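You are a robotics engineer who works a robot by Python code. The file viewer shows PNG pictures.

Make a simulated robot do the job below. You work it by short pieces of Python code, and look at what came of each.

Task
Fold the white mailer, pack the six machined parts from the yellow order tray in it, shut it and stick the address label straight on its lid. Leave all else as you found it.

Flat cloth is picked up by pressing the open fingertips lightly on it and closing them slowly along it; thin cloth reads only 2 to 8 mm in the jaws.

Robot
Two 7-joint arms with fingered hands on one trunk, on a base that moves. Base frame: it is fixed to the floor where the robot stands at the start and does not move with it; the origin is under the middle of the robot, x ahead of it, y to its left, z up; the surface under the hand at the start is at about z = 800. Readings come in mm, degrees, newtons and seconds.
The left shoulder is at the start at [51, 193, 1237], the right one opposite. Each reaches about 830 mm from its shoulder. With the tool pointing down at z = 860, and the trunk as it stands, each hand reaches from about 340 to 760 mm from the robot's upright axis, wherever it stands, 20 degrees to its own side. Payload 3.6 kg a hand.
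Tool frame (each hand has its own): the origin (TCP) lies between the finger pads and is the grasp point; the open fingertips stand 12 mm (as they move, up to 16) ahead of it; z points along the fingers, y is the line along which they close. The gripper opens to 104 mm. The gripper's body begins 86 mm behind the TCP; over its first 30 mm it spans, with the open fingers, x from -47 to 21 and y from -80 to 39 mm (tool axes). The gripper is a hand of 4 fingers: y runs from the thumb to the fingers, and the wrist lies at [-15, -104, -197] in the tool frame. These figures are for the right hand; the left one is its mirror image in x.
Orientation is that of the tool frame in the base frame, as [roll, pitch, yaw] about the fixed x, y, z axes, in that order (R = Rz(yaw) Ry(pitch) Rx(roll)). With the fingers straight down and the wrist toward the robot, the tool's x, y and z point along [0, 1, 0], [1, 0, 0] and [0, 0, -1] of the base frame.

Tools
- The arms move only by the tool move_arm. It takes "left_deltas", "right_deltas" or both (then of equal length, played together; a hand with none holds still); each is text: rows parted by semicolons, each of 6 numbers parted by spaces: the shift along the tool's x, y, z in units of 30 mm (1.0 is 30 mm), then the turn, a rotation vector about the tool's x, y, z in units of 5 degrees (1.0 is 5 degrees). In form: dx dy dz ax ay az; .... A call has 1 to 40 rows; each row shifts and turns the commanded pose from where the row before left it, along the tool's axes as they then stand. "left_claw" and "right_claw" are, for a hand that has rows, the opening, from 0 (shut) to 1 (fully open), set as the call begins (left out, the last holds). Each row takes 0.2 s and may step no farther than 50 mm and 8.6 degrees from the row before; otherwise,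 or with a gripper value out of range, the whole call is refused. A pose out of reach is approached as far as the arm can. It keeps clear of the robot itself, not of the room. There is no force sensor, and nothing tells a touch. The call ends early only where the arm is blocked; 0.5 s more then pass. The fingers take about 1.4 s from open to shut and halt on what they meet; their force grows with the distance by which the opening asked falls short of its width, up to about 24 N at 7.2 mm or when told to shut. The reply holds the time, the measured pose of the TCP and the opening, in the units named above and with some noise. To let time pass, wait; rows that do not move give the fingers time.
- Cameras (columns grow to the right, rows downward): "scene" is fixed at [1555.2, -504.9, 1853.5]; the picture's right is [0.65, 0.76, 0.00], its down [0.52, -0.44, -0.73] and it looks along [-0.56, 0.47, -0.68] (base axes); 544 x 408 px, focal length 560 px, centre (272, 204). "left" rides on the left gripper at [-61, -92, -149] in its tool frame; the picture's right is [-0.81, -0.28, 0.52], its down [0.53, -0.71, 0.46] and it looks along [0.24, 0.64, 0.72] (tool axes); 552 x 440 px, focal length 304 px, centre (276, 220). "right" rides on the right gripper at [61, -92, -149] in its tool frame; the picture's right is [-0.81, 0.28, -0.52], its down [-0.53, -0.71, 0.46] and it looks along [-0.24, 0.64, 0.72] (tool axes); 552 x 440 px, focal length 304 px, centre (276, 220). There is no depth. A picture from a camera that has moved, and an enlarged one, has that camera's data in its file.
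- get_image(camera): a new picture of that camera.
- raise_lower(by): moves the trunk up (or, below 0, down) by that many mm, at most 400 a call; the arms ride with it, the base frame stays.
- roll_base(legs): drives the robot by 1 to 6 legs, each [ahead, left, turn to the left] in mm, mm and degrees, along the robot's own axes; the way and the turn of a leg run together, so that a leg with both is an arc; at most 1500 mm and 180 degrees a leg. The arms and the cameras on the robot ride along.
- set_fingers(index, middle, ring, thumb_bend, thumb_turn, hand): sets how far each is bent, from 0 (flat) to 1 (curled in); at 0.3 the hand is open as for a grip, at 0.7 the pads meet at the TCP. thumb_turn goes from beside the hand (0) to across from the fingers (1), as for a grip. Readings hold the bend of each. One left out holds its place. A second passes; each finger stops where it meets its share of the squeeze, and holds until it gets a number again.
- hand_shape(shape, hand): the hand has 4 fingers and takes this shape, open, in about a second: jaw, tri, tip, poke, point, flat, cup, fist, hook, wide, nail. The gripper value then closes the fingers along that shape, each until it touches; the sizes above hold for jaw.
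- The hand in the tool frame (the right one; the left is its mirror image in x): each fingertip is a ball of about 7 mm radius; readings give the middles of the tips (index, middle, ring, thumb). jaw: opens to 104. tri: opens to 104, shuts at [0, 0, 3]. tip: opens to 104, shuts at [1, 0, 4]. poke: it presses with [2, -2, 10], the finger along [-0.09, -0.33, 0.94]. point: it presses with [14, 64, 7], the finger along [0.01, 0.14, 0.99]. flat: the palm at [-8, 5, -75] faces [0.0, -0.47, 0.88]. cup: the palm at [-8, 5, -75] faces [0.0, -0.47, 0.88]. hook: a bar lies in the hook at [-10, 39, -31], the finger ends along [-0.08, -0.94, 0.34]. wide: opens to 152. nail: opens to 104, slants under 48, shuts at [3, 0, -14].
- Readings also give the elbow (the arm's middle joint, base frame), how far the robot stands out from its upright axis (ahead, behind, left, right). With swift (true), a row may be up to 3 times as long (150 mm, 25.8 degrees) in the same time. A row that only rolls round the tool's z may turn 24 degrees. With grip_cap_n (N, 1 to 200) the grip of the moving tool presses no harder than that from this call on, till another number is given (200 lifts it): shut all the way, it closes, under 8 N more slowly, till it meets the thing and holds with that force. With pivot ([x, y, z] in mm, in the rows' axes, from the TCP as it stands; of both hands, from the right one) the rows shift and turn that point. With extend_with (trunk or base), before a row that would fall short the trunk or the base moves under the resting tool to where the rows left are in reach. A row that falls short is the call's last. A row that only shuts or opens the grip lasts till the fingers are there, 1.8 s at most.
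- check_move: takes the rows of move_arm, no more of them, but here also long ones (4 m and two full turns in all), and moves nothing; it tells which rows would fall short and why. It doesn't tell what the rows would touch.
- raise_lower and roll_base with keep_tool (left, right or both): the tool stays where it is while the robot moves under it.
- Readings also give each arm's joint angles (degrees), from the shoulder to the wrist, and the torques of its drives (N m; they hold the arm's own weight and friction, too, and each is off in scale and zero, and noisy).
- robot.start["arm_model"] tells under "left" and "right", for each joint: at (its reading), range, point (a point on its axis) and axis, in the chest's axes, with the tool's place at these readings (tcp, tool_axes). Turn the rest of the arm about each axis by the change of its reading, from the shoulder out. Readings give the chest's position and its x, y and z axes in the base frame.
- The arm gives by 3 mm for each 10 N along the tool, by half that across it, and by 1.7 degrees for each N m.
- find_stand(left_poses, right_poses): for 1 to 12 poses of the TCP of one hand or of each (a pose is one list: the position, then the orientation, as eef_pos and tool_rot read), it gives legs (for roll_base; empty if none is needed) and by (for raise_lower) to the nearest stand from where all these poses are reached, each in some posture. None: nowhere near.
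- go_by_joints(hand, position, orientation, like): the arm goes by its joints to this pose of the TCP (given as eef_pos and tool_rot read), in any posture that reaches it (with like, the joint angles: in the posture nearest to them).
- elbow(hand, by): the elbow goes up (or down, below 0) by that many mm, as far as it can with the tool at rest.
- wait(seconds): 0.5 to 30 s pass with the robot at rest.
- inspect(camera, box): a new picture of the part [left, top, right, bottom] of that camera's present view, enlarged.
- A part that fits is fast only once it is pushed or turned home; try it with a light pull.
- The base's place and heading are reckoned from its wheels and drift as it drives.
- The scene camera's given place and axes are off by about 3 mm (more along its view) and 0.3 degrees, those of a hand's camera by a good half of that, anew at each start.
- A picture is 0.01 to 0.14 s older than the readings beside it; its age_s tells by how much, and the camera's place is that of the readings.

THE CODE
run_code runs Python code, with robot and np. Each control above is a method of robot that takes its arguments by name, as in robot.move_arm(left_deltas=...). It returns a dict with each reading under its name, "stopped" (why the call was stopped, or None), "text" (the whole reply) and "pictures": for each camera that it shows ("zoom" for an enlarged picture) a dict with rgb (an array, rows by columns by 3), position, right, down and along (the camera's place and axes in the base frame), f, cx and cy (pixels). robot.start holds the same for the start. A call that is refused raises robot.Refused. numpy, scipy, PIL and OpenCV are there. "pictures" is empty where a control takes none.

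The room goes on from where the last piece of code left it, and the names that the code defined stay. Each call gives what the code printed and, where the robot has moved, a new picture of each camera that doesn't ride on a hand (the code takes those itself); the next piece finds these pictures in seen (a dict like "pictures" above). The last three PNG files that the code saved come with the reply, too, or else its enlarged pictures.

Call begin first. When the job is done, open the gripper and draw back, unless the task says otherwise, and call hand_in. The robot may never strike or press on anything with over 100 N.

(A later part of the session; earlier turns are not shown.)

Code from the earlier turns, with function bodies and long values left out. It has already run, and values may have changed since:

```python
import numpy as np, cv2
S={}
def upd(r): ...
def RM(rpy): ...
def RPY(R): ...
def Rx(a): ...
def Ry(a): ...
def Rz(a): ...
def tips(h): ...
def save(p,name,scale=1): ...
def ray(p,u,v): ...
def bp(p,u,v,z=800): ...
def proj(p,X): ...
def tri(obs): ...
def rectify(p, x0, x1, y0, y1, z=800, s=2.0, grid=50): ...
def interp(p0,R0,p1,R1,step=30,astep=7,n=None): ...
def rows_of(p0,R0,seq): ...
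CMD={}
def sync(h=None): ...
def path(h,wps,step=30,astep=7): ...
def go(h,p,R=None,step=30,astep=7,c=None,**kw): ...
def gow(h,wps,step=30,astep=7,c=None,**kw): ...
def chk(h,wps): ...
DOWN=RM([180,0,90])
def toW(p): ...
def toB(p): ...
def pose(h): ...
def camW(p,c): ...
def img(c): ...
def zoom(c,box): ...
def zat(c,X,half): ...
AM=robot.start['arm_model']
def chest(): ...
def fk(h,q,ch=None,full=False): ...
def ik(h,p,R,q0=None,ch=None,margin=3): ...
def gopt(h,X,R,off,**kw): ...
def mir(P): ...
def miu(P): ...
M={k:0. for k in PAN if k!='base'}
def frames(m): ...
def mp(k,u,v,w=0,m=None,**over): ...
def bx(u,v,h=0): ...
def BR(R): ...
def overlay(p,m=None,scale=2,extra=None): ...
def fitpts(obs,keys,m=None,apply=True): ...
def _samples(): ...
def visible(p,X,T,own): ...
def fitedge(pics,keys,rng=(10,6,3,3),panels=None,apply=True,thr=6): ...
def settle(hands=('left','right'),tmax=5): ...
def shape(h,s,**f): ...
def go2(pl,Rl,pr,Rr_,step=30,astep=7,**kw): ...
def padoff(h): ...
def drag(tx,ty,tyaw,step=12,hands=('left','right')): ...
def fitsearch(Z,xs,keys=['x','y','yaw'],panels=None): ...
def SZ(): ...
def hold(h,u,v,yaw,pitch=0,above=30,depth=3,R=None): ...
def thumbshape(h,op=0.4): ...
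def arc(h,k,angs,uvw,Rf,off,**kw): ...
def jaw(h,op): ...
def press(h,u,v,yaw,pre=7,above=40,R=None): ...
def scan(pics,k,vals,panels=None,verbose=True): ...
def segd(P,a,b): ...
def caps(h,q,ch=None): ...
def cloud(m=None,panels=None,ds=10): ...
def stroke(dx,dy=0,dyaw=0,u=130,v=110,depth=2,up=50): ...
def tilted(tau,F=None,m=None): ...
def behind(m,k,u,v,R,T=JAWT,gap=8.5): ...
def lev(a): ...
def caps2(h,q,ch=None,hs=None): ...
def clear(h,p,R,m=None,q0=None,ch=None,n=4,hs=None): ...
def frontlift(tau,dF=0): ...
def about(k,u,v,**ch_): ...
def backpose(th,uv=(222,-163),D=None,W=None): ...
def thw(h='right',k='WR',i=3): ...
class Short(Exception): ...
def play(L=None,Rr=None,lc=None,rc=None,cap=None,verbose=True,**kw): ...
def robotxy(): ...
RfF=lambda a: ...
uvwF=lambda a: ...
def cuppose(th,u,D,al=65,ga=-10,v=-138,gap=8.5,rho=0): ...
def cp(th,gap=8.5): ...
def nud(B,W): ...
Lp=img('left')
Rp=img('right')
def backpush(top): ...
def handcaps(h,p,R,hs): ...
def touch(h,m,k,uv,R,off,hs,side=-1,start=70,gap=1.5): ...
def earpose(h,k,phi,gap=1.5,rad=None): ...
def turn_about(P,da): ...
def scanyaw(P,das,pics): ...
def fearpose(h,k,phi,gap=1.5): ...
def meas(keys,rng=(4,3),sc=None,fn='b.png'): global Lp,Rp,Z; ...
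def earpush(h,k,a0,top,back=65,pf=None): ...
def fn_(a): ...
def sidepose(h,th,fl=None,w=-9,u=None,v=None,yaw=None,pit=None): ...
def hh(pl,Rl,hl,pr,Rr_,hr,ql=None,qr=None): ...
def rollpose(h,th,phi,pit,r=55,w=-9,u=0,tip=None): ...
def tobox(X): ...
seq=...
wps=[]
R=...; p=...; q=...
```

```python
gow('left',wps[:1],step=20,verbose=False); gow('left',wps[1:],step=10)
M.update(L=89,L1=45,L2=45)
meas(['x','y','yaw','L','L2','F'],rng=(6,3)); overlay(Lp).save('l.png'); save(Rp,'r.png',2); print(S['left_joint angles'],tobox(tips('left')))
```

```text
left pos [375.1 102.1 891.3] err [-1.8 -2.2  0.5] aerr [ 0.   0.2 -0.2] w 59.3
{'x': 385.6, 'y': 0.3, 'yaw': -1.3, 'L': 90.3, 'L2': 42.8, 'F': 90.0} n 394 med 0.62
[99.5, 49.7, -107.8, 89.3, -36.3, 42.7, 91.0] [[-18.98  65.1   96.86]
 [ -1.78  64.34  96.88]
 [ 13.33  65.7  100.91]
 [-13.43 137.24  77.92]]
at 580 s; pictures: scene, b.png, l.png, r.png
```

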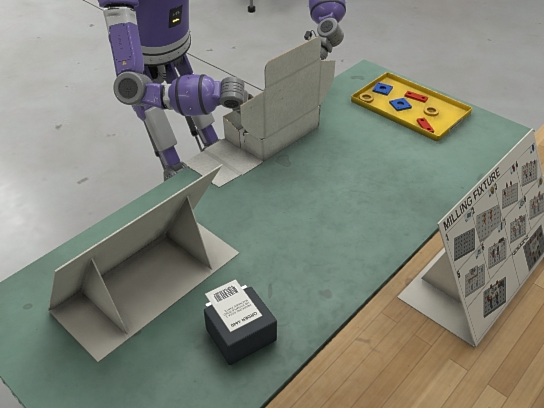

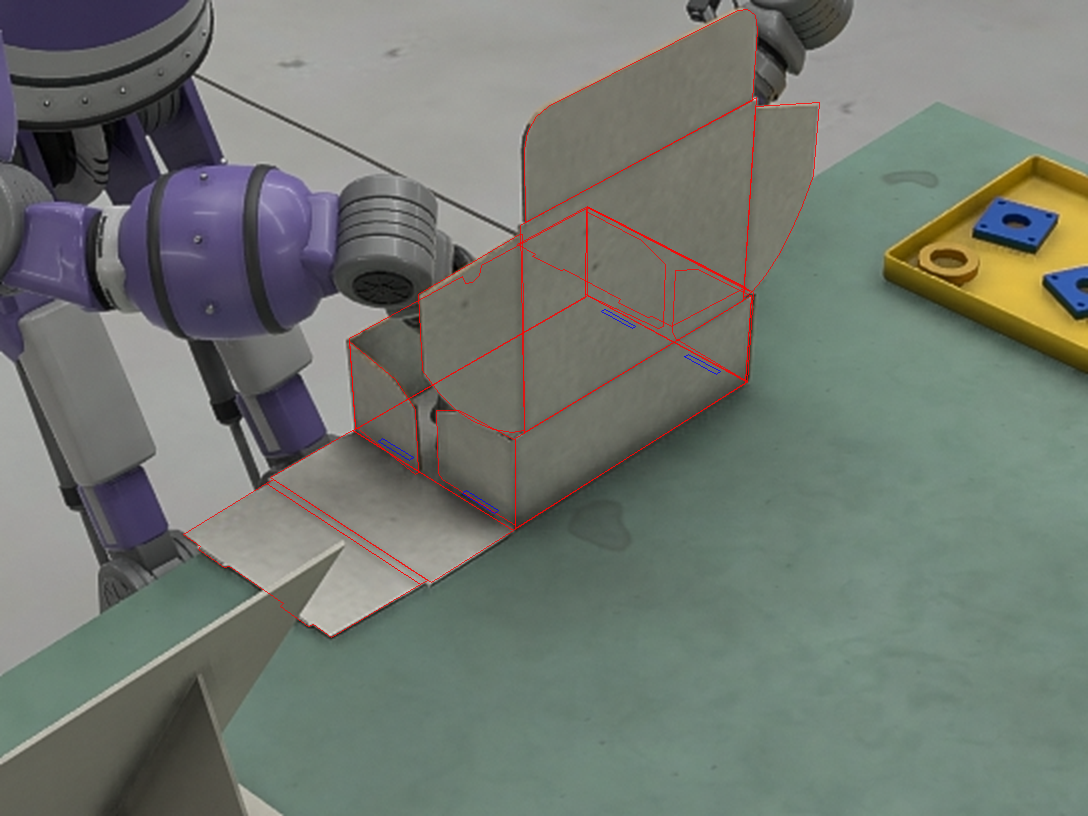

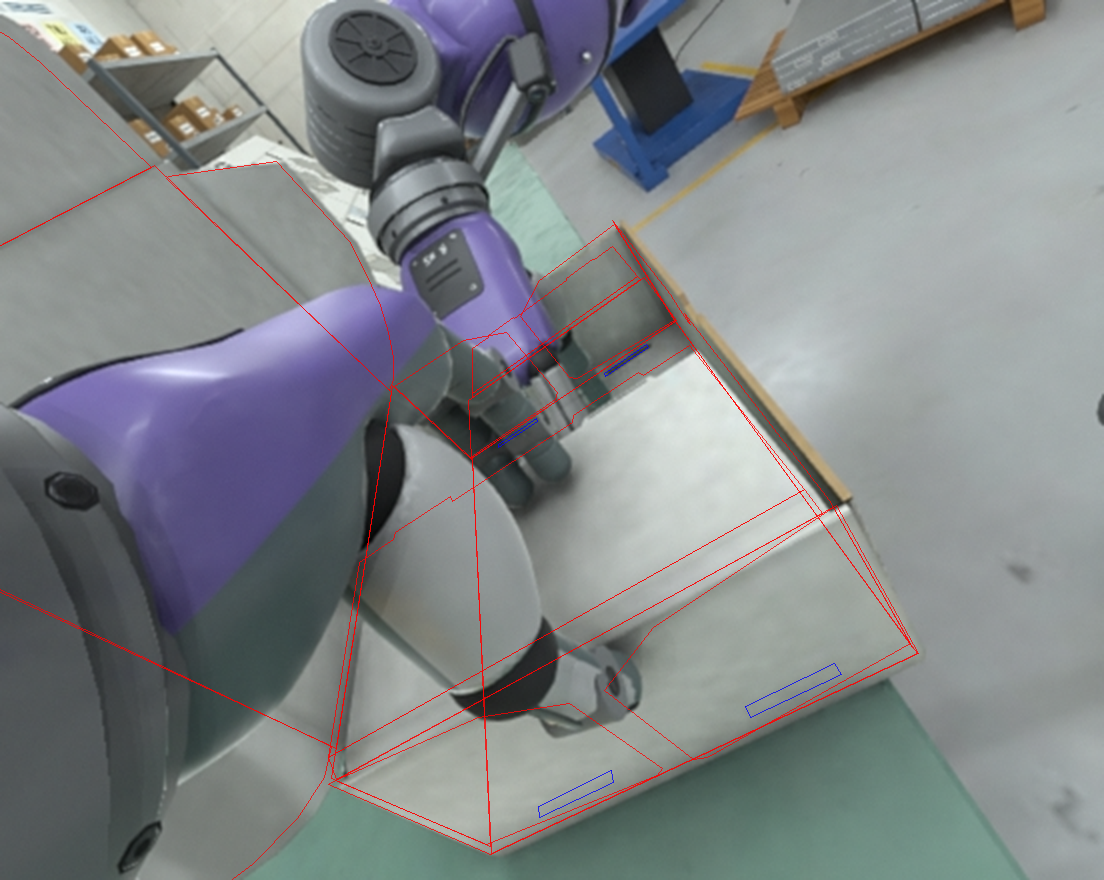

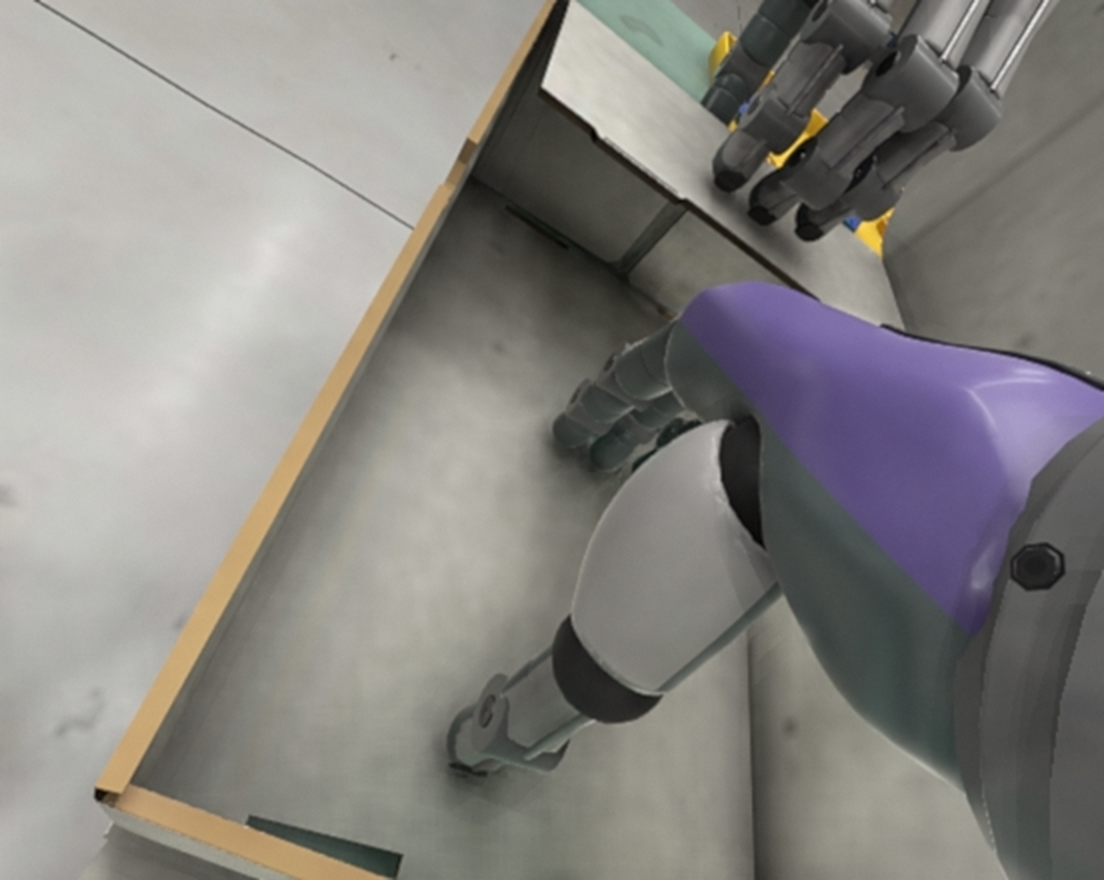

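```python
def pinchpose(h,c,hf,pit,vt=138.5,u=0):
    s=1 if h=='left' else -1
    R=BR(Rz(-s*90)@Ry(pit)@DOWN); y=(c*104+15.5)/2
    a=(R@np.array([s*11,y,4.]))@Rz(M['yaw']); b=(R@np.array([0,-y,3.5]))@Rz(M['yaw'])
    return bx(u-a[0],s*vt-b[1],hf-a[2]),R
def rollin(h,steps,vt=138.5):
    for c,hf,pit in steps:
        p,R=pinchpose(h,c,hf,pit,vt)
        go(h,p,R,step=5,astep=3,c=c,verbose=False); print(c,S[h+'_grip_width'],tobox(tips(h))[[1,3]].round(1).tolist())
rollin('left',[(0.57,80,-13),(0.57,64,-10),(0.48,53,-8),(0.39,43,-5),(0.30,36,-3)])
M.update(L1=79,L2=79)
meas(['x','y','yaw','L','L2','F'],rng=(5,3)); save(Lp,'l.png',2); save(Rp,'r.png',2)
```

```text
0.57 59.2 [[-1.1, 63.0, 79.5], [-12.7, 136.5, 62.8]]
0.57 58.0 [[-2.1, 65.2, 62.7], [-12.5, 137.5, 52.1]]
0.48 45.1 [[-0.9, 77.3, 54.0], [-12.1, 137.7, 44.9]]
0.39 36.8 [[-1.0, 87.1, 43.0], [-12.3, 134.9, 40.4]]
0.3 26.1 [[-2.9, 98.0, 38.4], [-14.8, 132.6, 36.8]]
{'x': 384.8, 'y': -2.5, 'yaw': -1.1, 'L': 91.1, 'L2': 80.2, 'F': 89.3} n 343 med 0.61
at 585 s; pictures: scene, b.png, l.png, r.png
```

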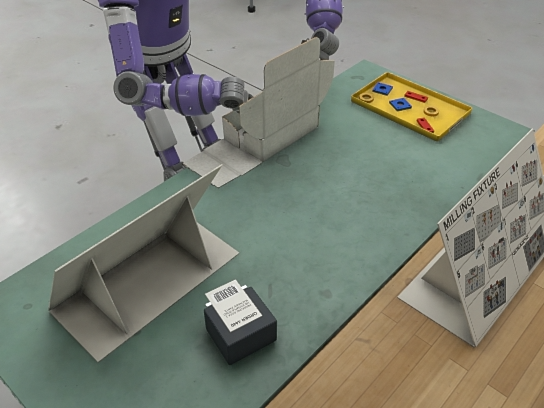

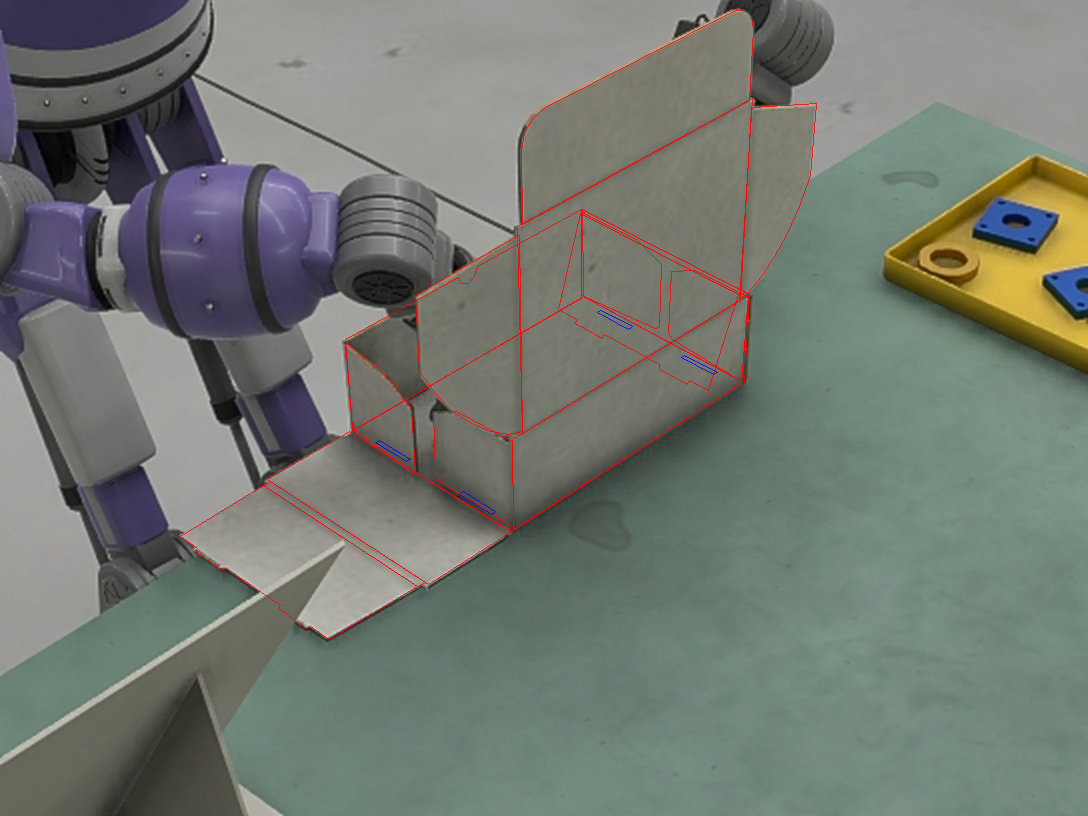

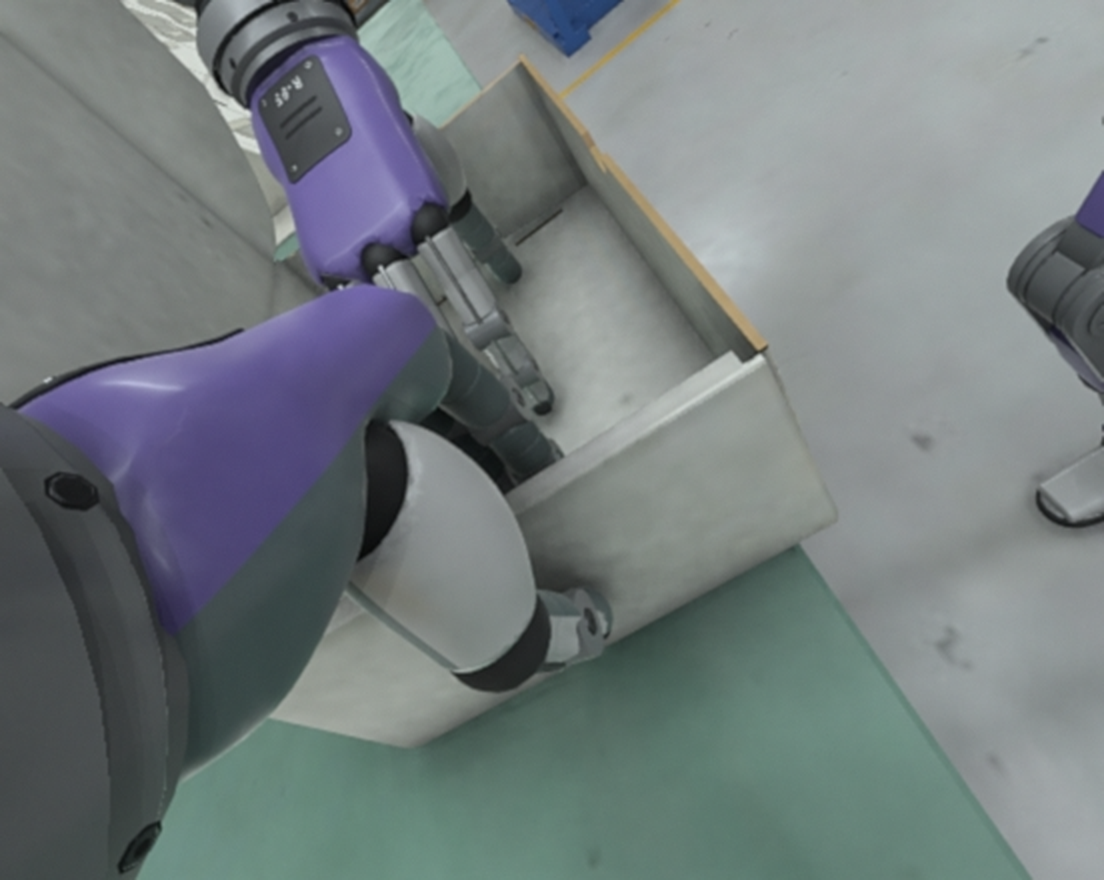

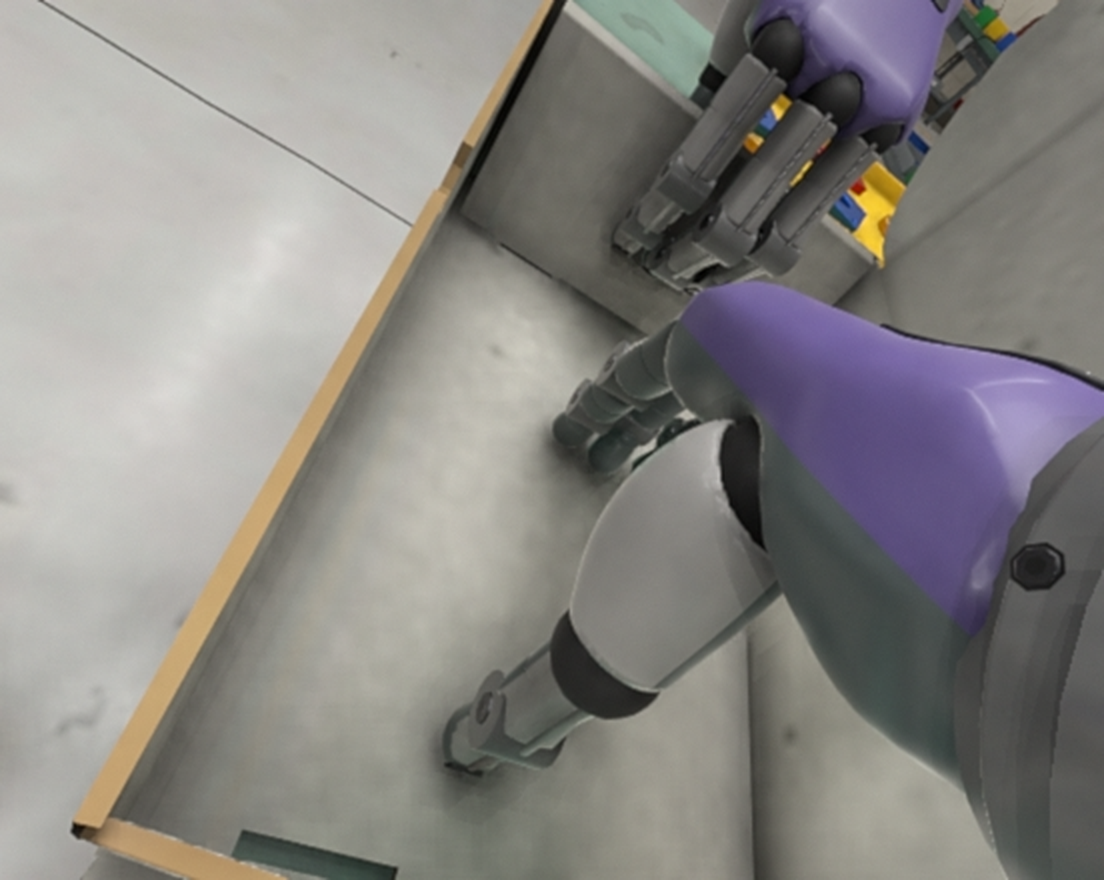

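```python
rollin('left',[(0.22,33,-2),(0.14,31,0)],vt=138)
p,R=pinchpose('left',0.10,30,0,vt=136.5); go('left',p,R,step=3,c=0.04); settle(['left'])
print(S['left_grip_width'],tobox(tips('left')))
M.update(L=90,L1=90,L2=90)
meas(['x','y','yaw','F','B'],rng=(4,3)); save(Lp,'l.png',2); Rz_=zat('right',bx(-45,120,3),60); save(Rz_,'r.png',2)
```

```text
0.22 26.9 [[-0.9, 101.0, 36.6], [-11.0, 137.6, 34.9]]
0.14 20.5 [[0.3, 102.9, 35.4], [-10.4, 137.1, 36.3]]
left pos [376.  116.2 838.2] err [-0.2 -5.   4.2] aerr [-0.4  0.1 -0.1] w 19.7
19.7 [[-16.01 103.37  35.62]
 [  0.49 102.74  35.27]
 [ 16.3  103.44  39.81]
 [-10.25 136.97  36.17]]
{'x': 384.6, 'y': -2.5, 'yaw': -1.2, 'F': 90.0, 'B': 89.5} n 332 med 0.67
at 588 s; pictures: scene, b.png, l.png, r.png
```

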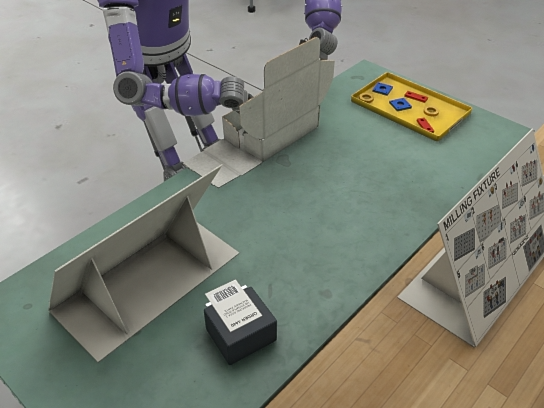

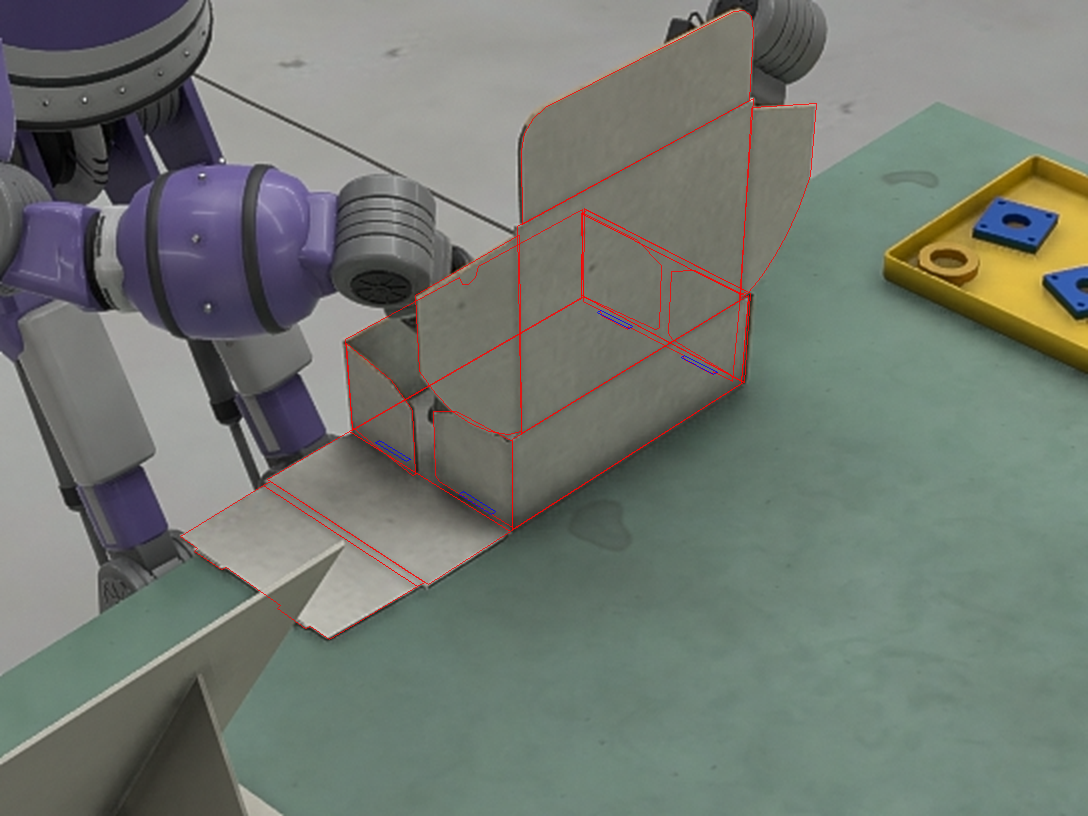

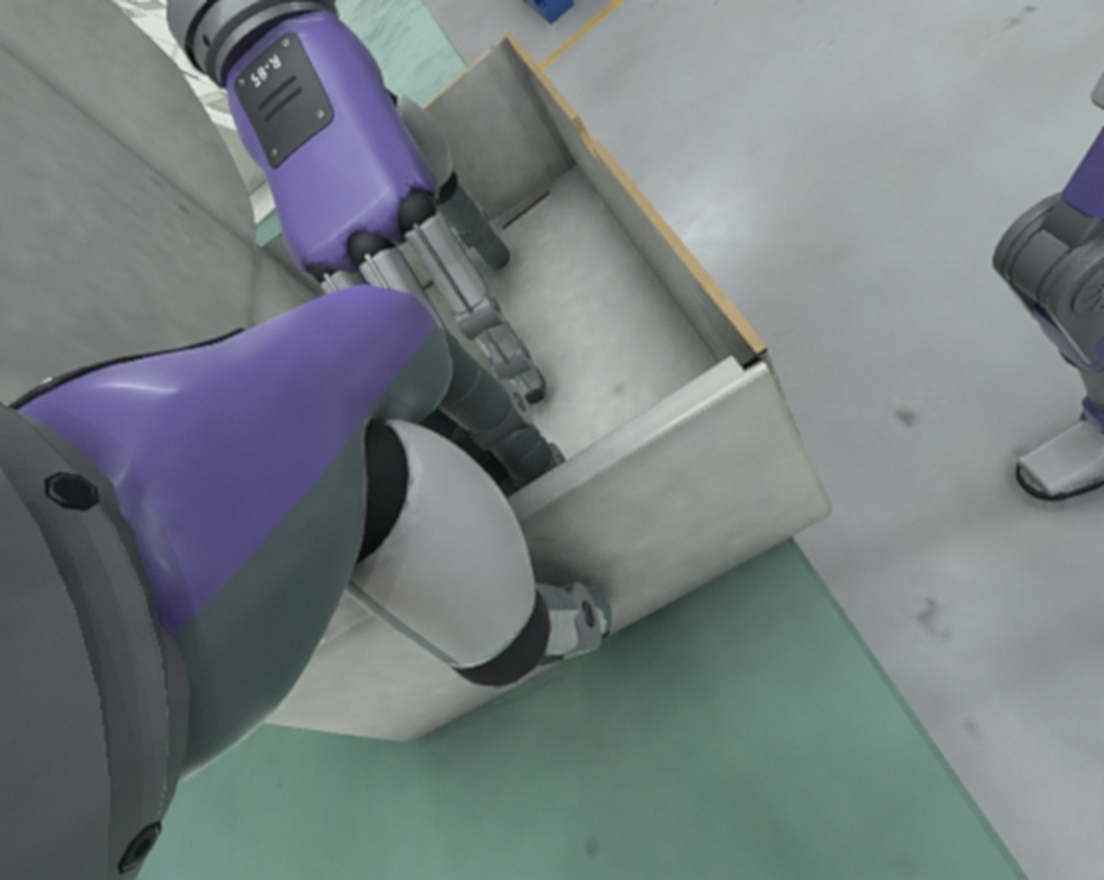

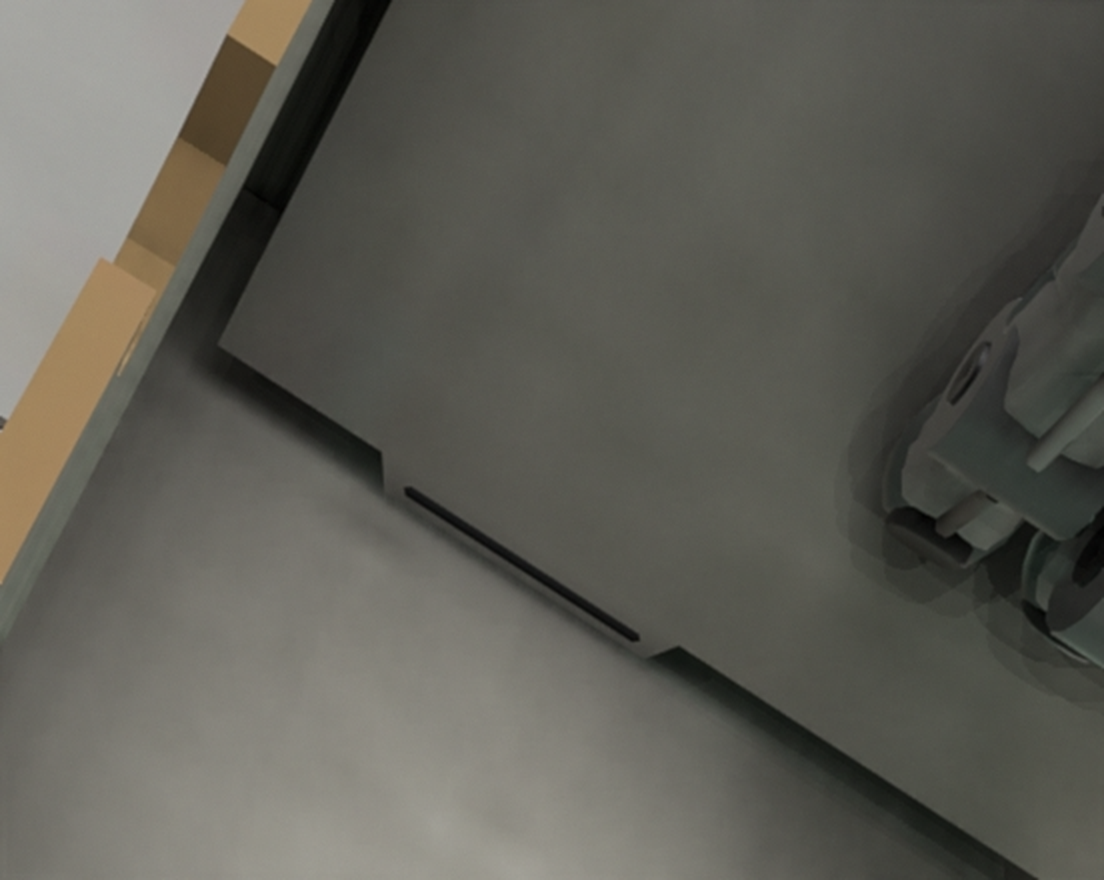

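```python
for d in ([0,-2,4],[0,0,2.5],[0,0,2]):
    go('left',CMD['left'][0]+d,None,step=2); upd(robot.wait(seconds=0.6)); print(S['left_grip_width'],tobox(tips('left'))[[1,3]].tolist(),pose('right')[0])
    if S['left_grip_width']<11: break
meas(['x','y','yaw','F','B'],rng=(4,3)); save(Lp,'l.png',2); Rz_=zat('right',bx(-45,120,3),60); save(Rz_,'r.png',2)
```

```text
left pos [375.8 116.1 838.7] err [-0.3 -3.2  0.7] aerr [-0.3  0.2 -0.2] w 19.5
19.1 [[-1.020014374514307, 103.31596494745023, 35.2252275034017], [-10.32537822451213, 136.7482346384304, 36.699522904168134]] [370.7  -39.87 813.3 ]
left pos [375.  116.3 839.6] err [-1.2 -2.9 -0.9] aerr [-0.2  0.3 -0.2] w 18.6
18.2 [[-1.9945472615702258, 103.62282946565414, 36.099021522452404], [-11.106692993822515, 136.94752015644028, 36.33094935094243]] [370.58 -40.06 813.1 ]
left pos [373.2 117.2 840.3] err [-3.  -2.  -2.2] aerr [-0.1  0.4 -0.2] w 18.2
17.9 [[-2.7979305651541755, 105.20840449795283, 38.24769191138296], [-13.426610050241898, 136.1338766773455, 36.968495724364175]] [370.67 -40.98 813.5 ]
{'x': 384.5, 'y': -2.4, 'yaw': -0.9, 'F': 89.6, 'B': 89.6} n 325 med 0.65
at 593 s; pictures: scene, b.png, l.png, r.png
```

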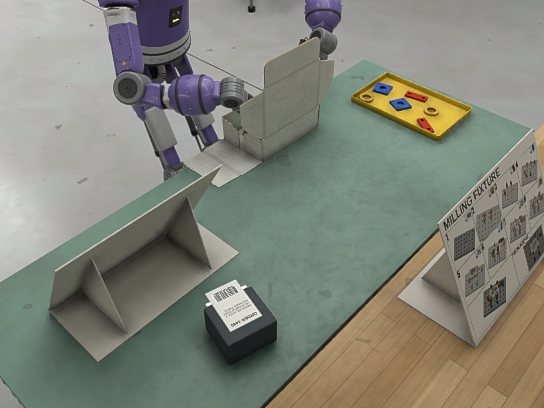

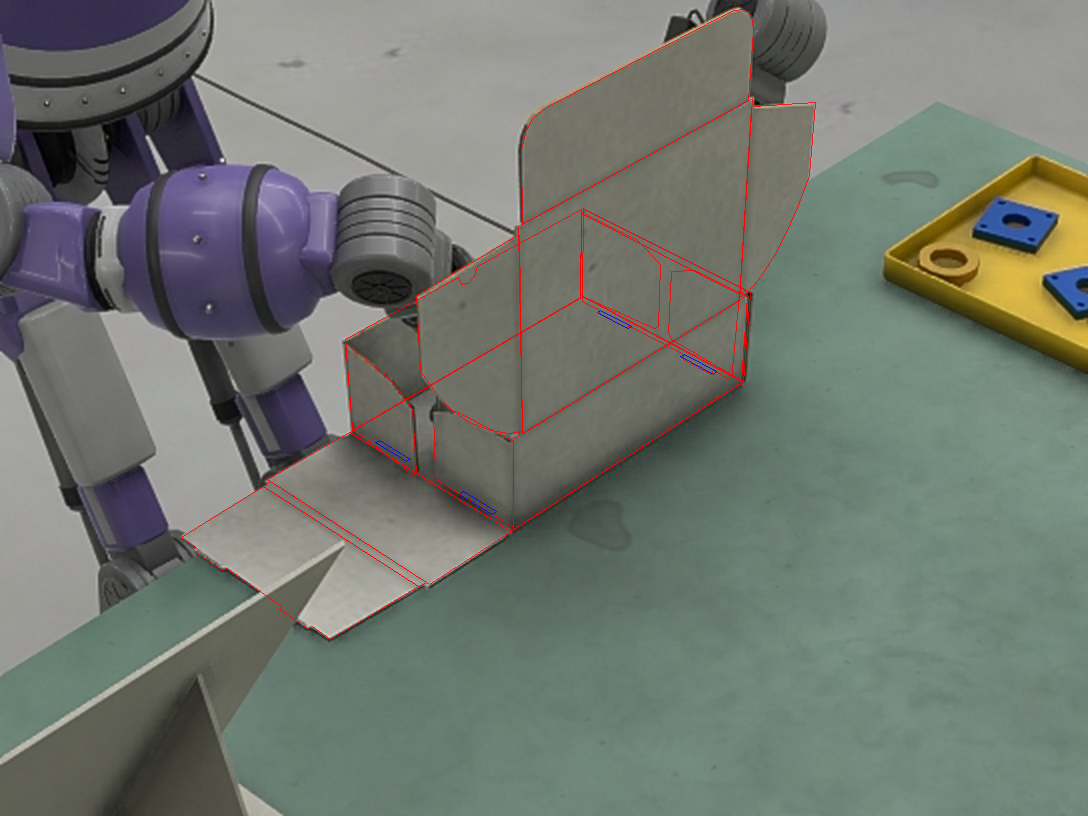

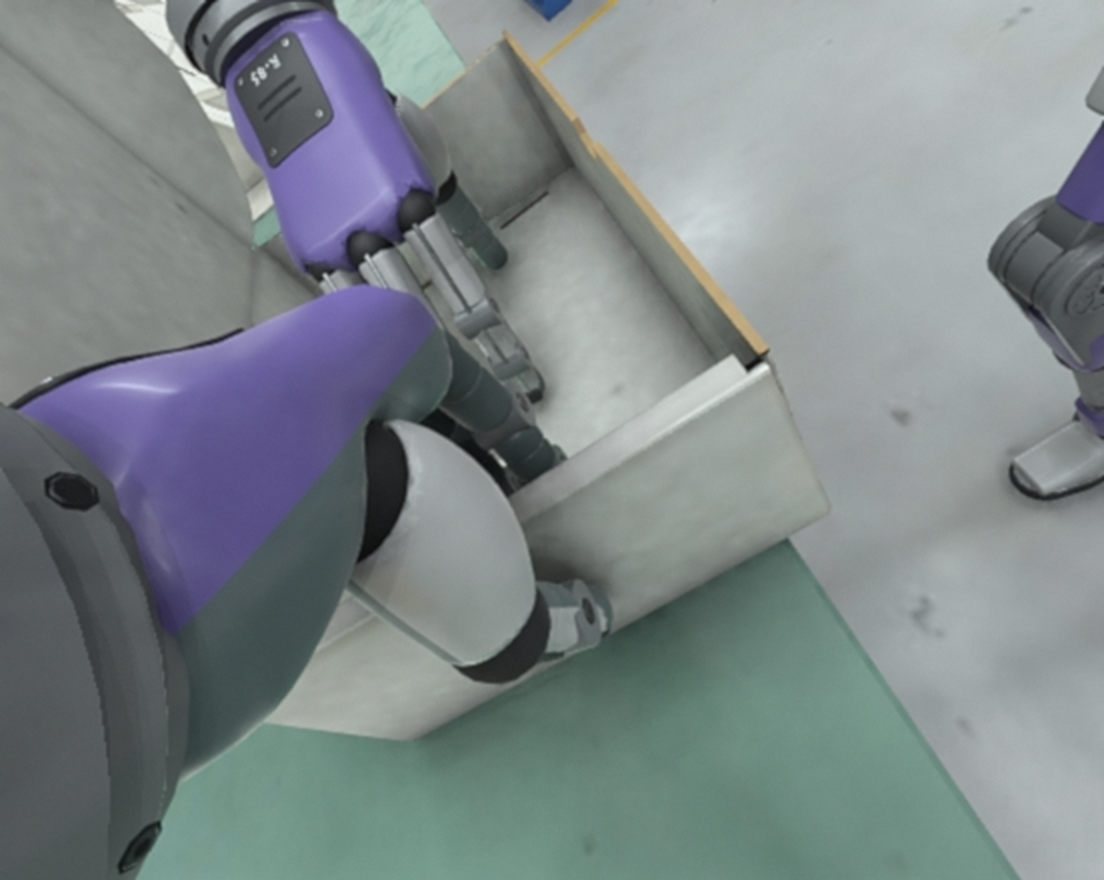

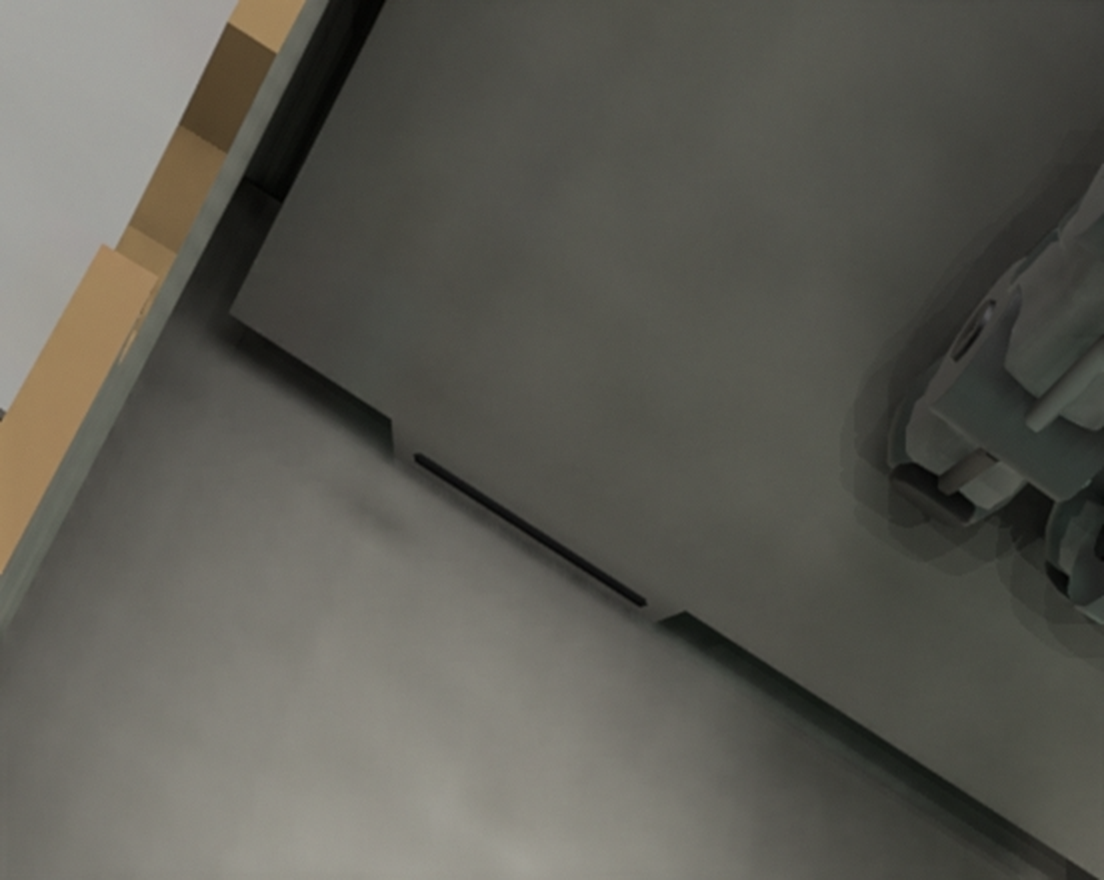

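```python
print(tobox(CMD['left'][0]),tobox(pose('left')[0]))
p,R=pinchpose('left',0.28,37,0,vt=143.5); go('left',p,R,step=3,c=0.28); settle(['left']); print(S['left_grip_width'],tobox(tips('left'))[[1,3]].round(1).tolist())
p,R=pinchpose('left',0.28,15,6,vt=141.5); print(chk('left',[(p,R)])[:25]); go('left',p,R,step=4,astep=2); print(S['left_grip_width'],tobox(tips('left'))[[1,3]].round(1).tolist())
Rz_=zat('right',bx(-45,120,3),60); save(Rz_,'r.png',2); Lp=img('left'); save(Lp,'l.png',2)
```

```text
[-10.21 121.42  42.5 ] [-13.14 119.56  40.3 ]
left pos [373.5 113.4 839.9] err [-1.8 -5.6 -1.1] aerr [-0.2  0.4 -0.2] w 22.8
27.5 [[-1.4, 94.9, 37.4], [-12.1, 138.2, 37.9]]
every row is in reach
lef
left pos [373.  114.2 822. ] err [-2.3 -2.6  0.7] aerr [ 0.   0.1 -0.3] w 27.7
27.7 [[-2.4, 95.8, 16.9], [-13.2, 138.9, 22.0]]
at 599 s; pictures: scene, r.png, l.png
```

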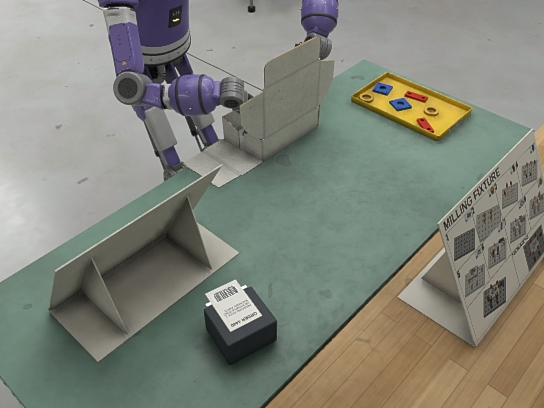

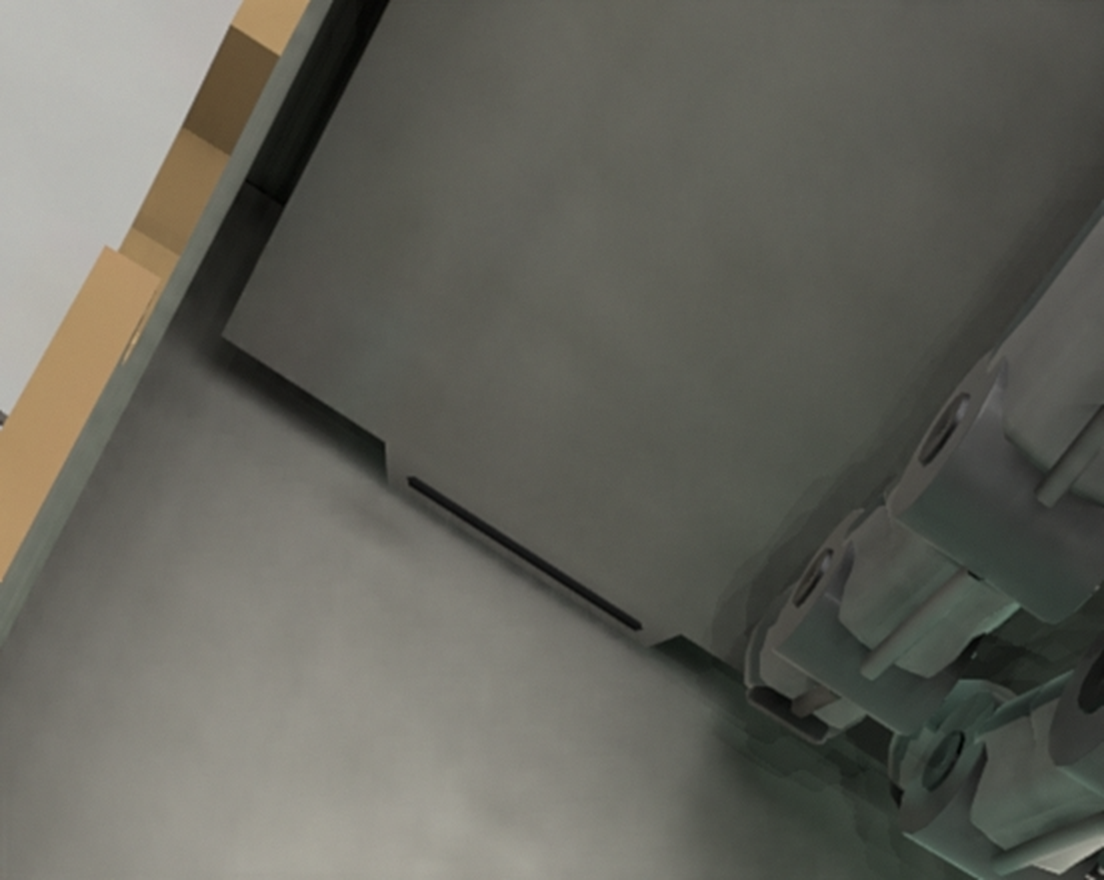

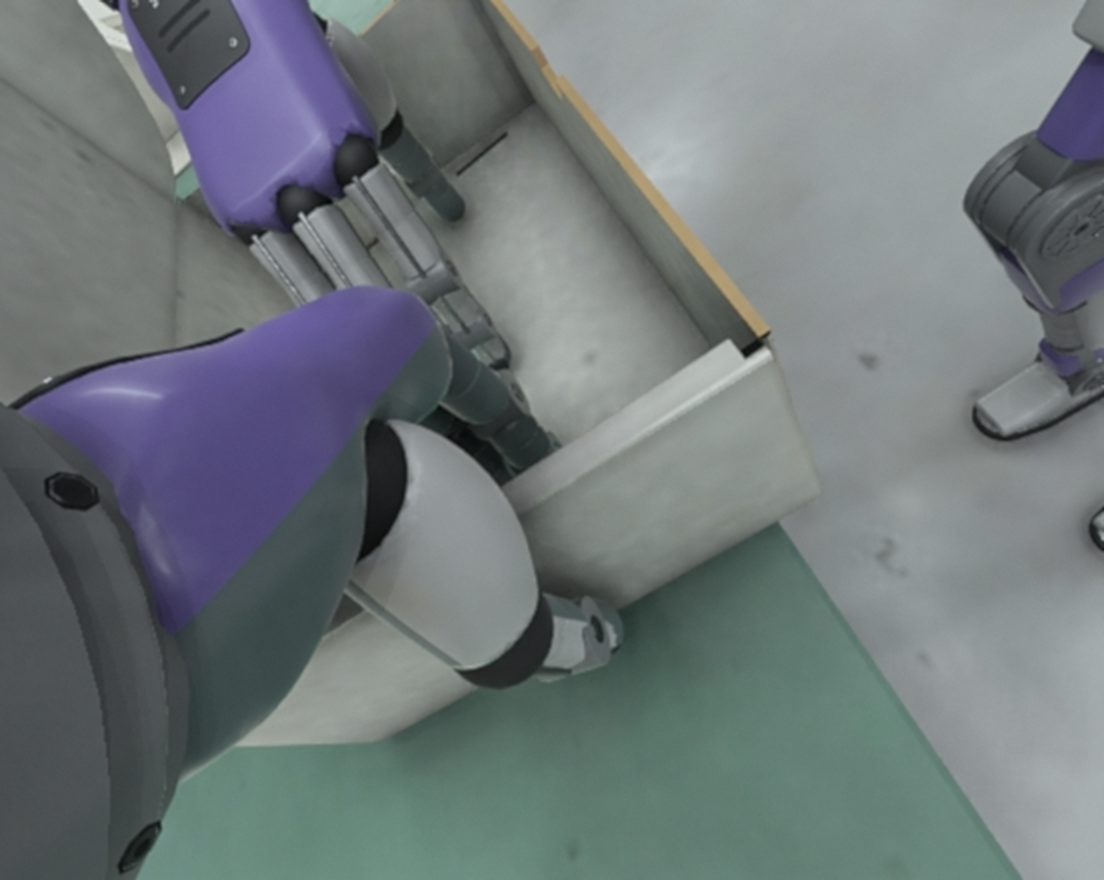

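```python
p,R=CMD['left']
go('left',p+[0,6,1],R,step=2,c=0.0); settle(['left']); print(S['left_grip_width'],tobox(tips('left')).round(1).tolist())
go('left',p+[0,9,3],R,step=2); settle(['left']); print(S['left_grip_width'],tobox(tips('left')).round(1).tolist())
Rz_=zat('right',bx(-45,120,3),60); save(Rz_,'r.png',2); Lp=img('left'); save(Lp,'l.png',2)
```

```text
left pos [374.5 121.5 820.4] err [-0.8 -1.3 -1.9] aerr [ 0.   0.1 -0.4] w 17.3
11.2 [[-19.0, 116.3, 18.2], [-3.7, 114.3, 18.4], [13.6, 116.1, 21.0], [-13.6, 134.4, 20.7]]
left pos [373.2 124.4 820.9] err [-2.1 -1.3 -3.4] aerr [-0.1  0.3 -0.5] w 10.1
9.3 [[-17.9, 117.0, 18.9], [-2.9, 116.1, 18.3], [13.4, 116.7, 22.1], [-13.5, 135.4, 21.4]]
at 604 s; pictures: scene, r.png, l.png
```

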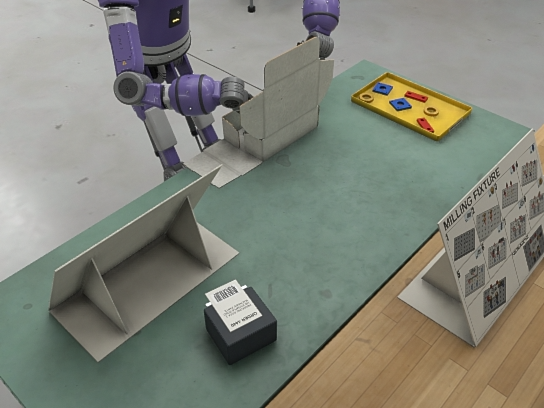

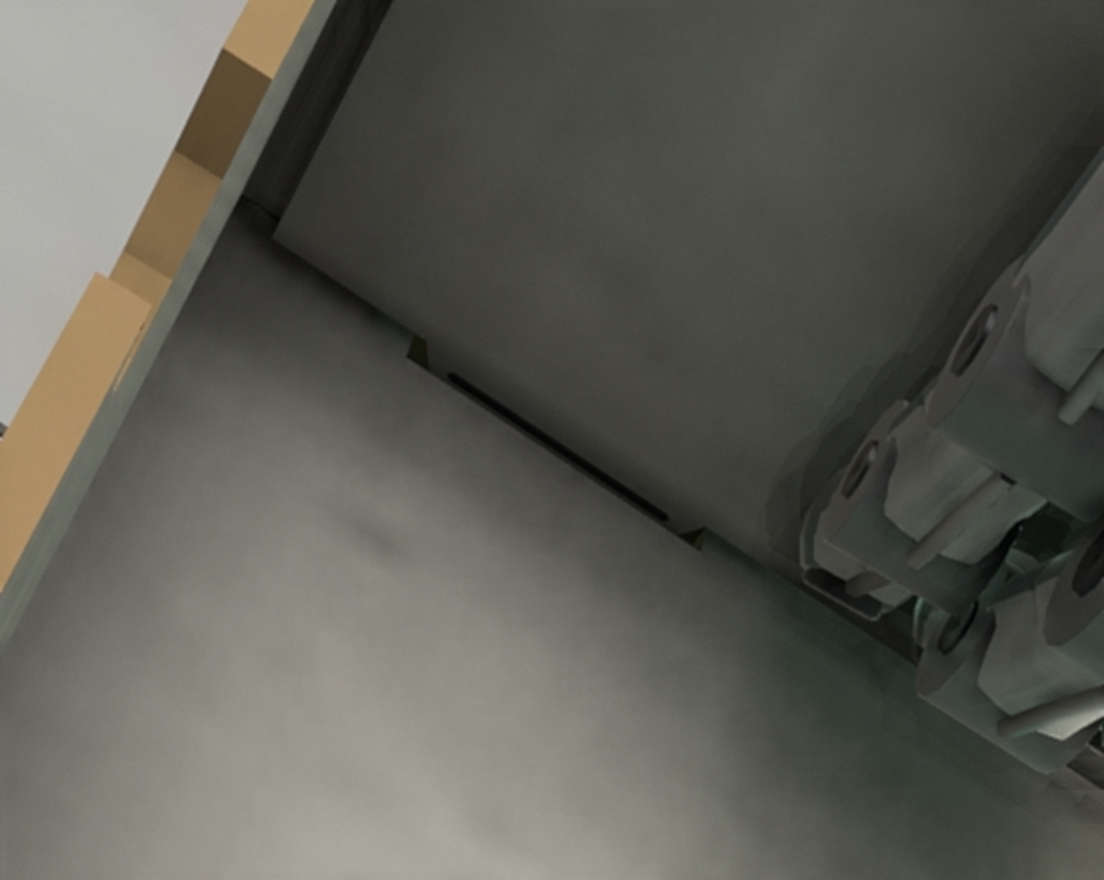

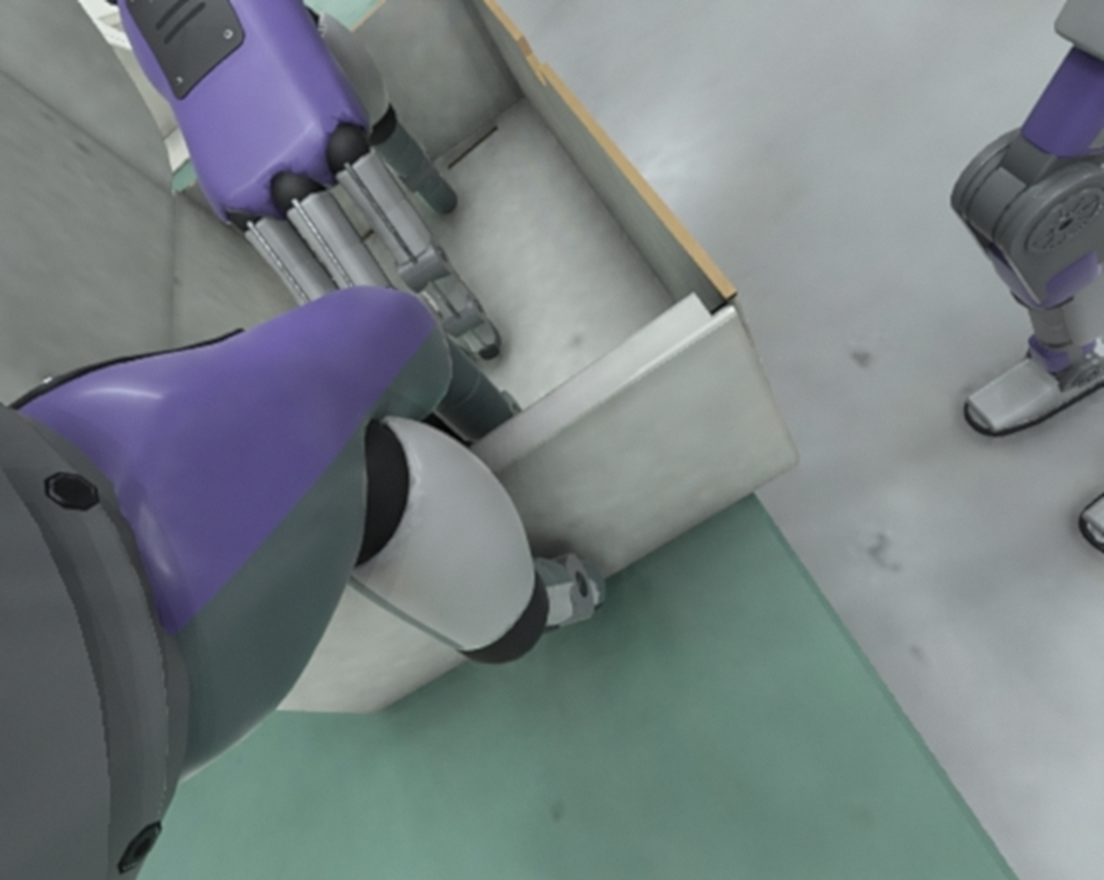

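```python
p,R=CMD['left']
go('left',p+[0,0,-9],R,step=2); settle(['left']); print(S['left_grip_width'],tobox(tips('left')).round(1).tolist())
Rz_=zat('right',bx(-45,120,3),40); save(Rz_,'r0.png',2)
go('left',p+[0,-1,-6],R,step=2,c=0.32); settle(['left']); print(S['left_grip_width'],tobox(tips('left')).round(1).tolist())
upd(robot.wait(seconds=1.5))
Rz_=zat('right',bx(-45,120,3),40); save(Rz_,'r.png',2); Lp=img('left'); save(Lp,'l.png',2)
```

```text
left pos [374.1 122.5 821.3] err [-1.2 -3.2  6. ] aerr [-0.3  0.  -0.6] w 9.3
9.3 [[-16.5, 116.9, 18.1], [-1.5, 115.4, 18.0], [14.9, 115.7, 21.0], [-11.9, 134.5, 20.0]]
left pos [373.1 120.3 818.7] err [-2.2 -4.4  0.4] aerr [-0.3  0.2 -0.3] w 20.5
32.8 [[-19.2, 100.3, 12.4], [-3.2, 98.4, 11.8], [14.5, 99.3, 15.7], [-13.9, 148.4, 18.4]]
at 612 s; pictures: scene, r0.png, r.png, l.png
```

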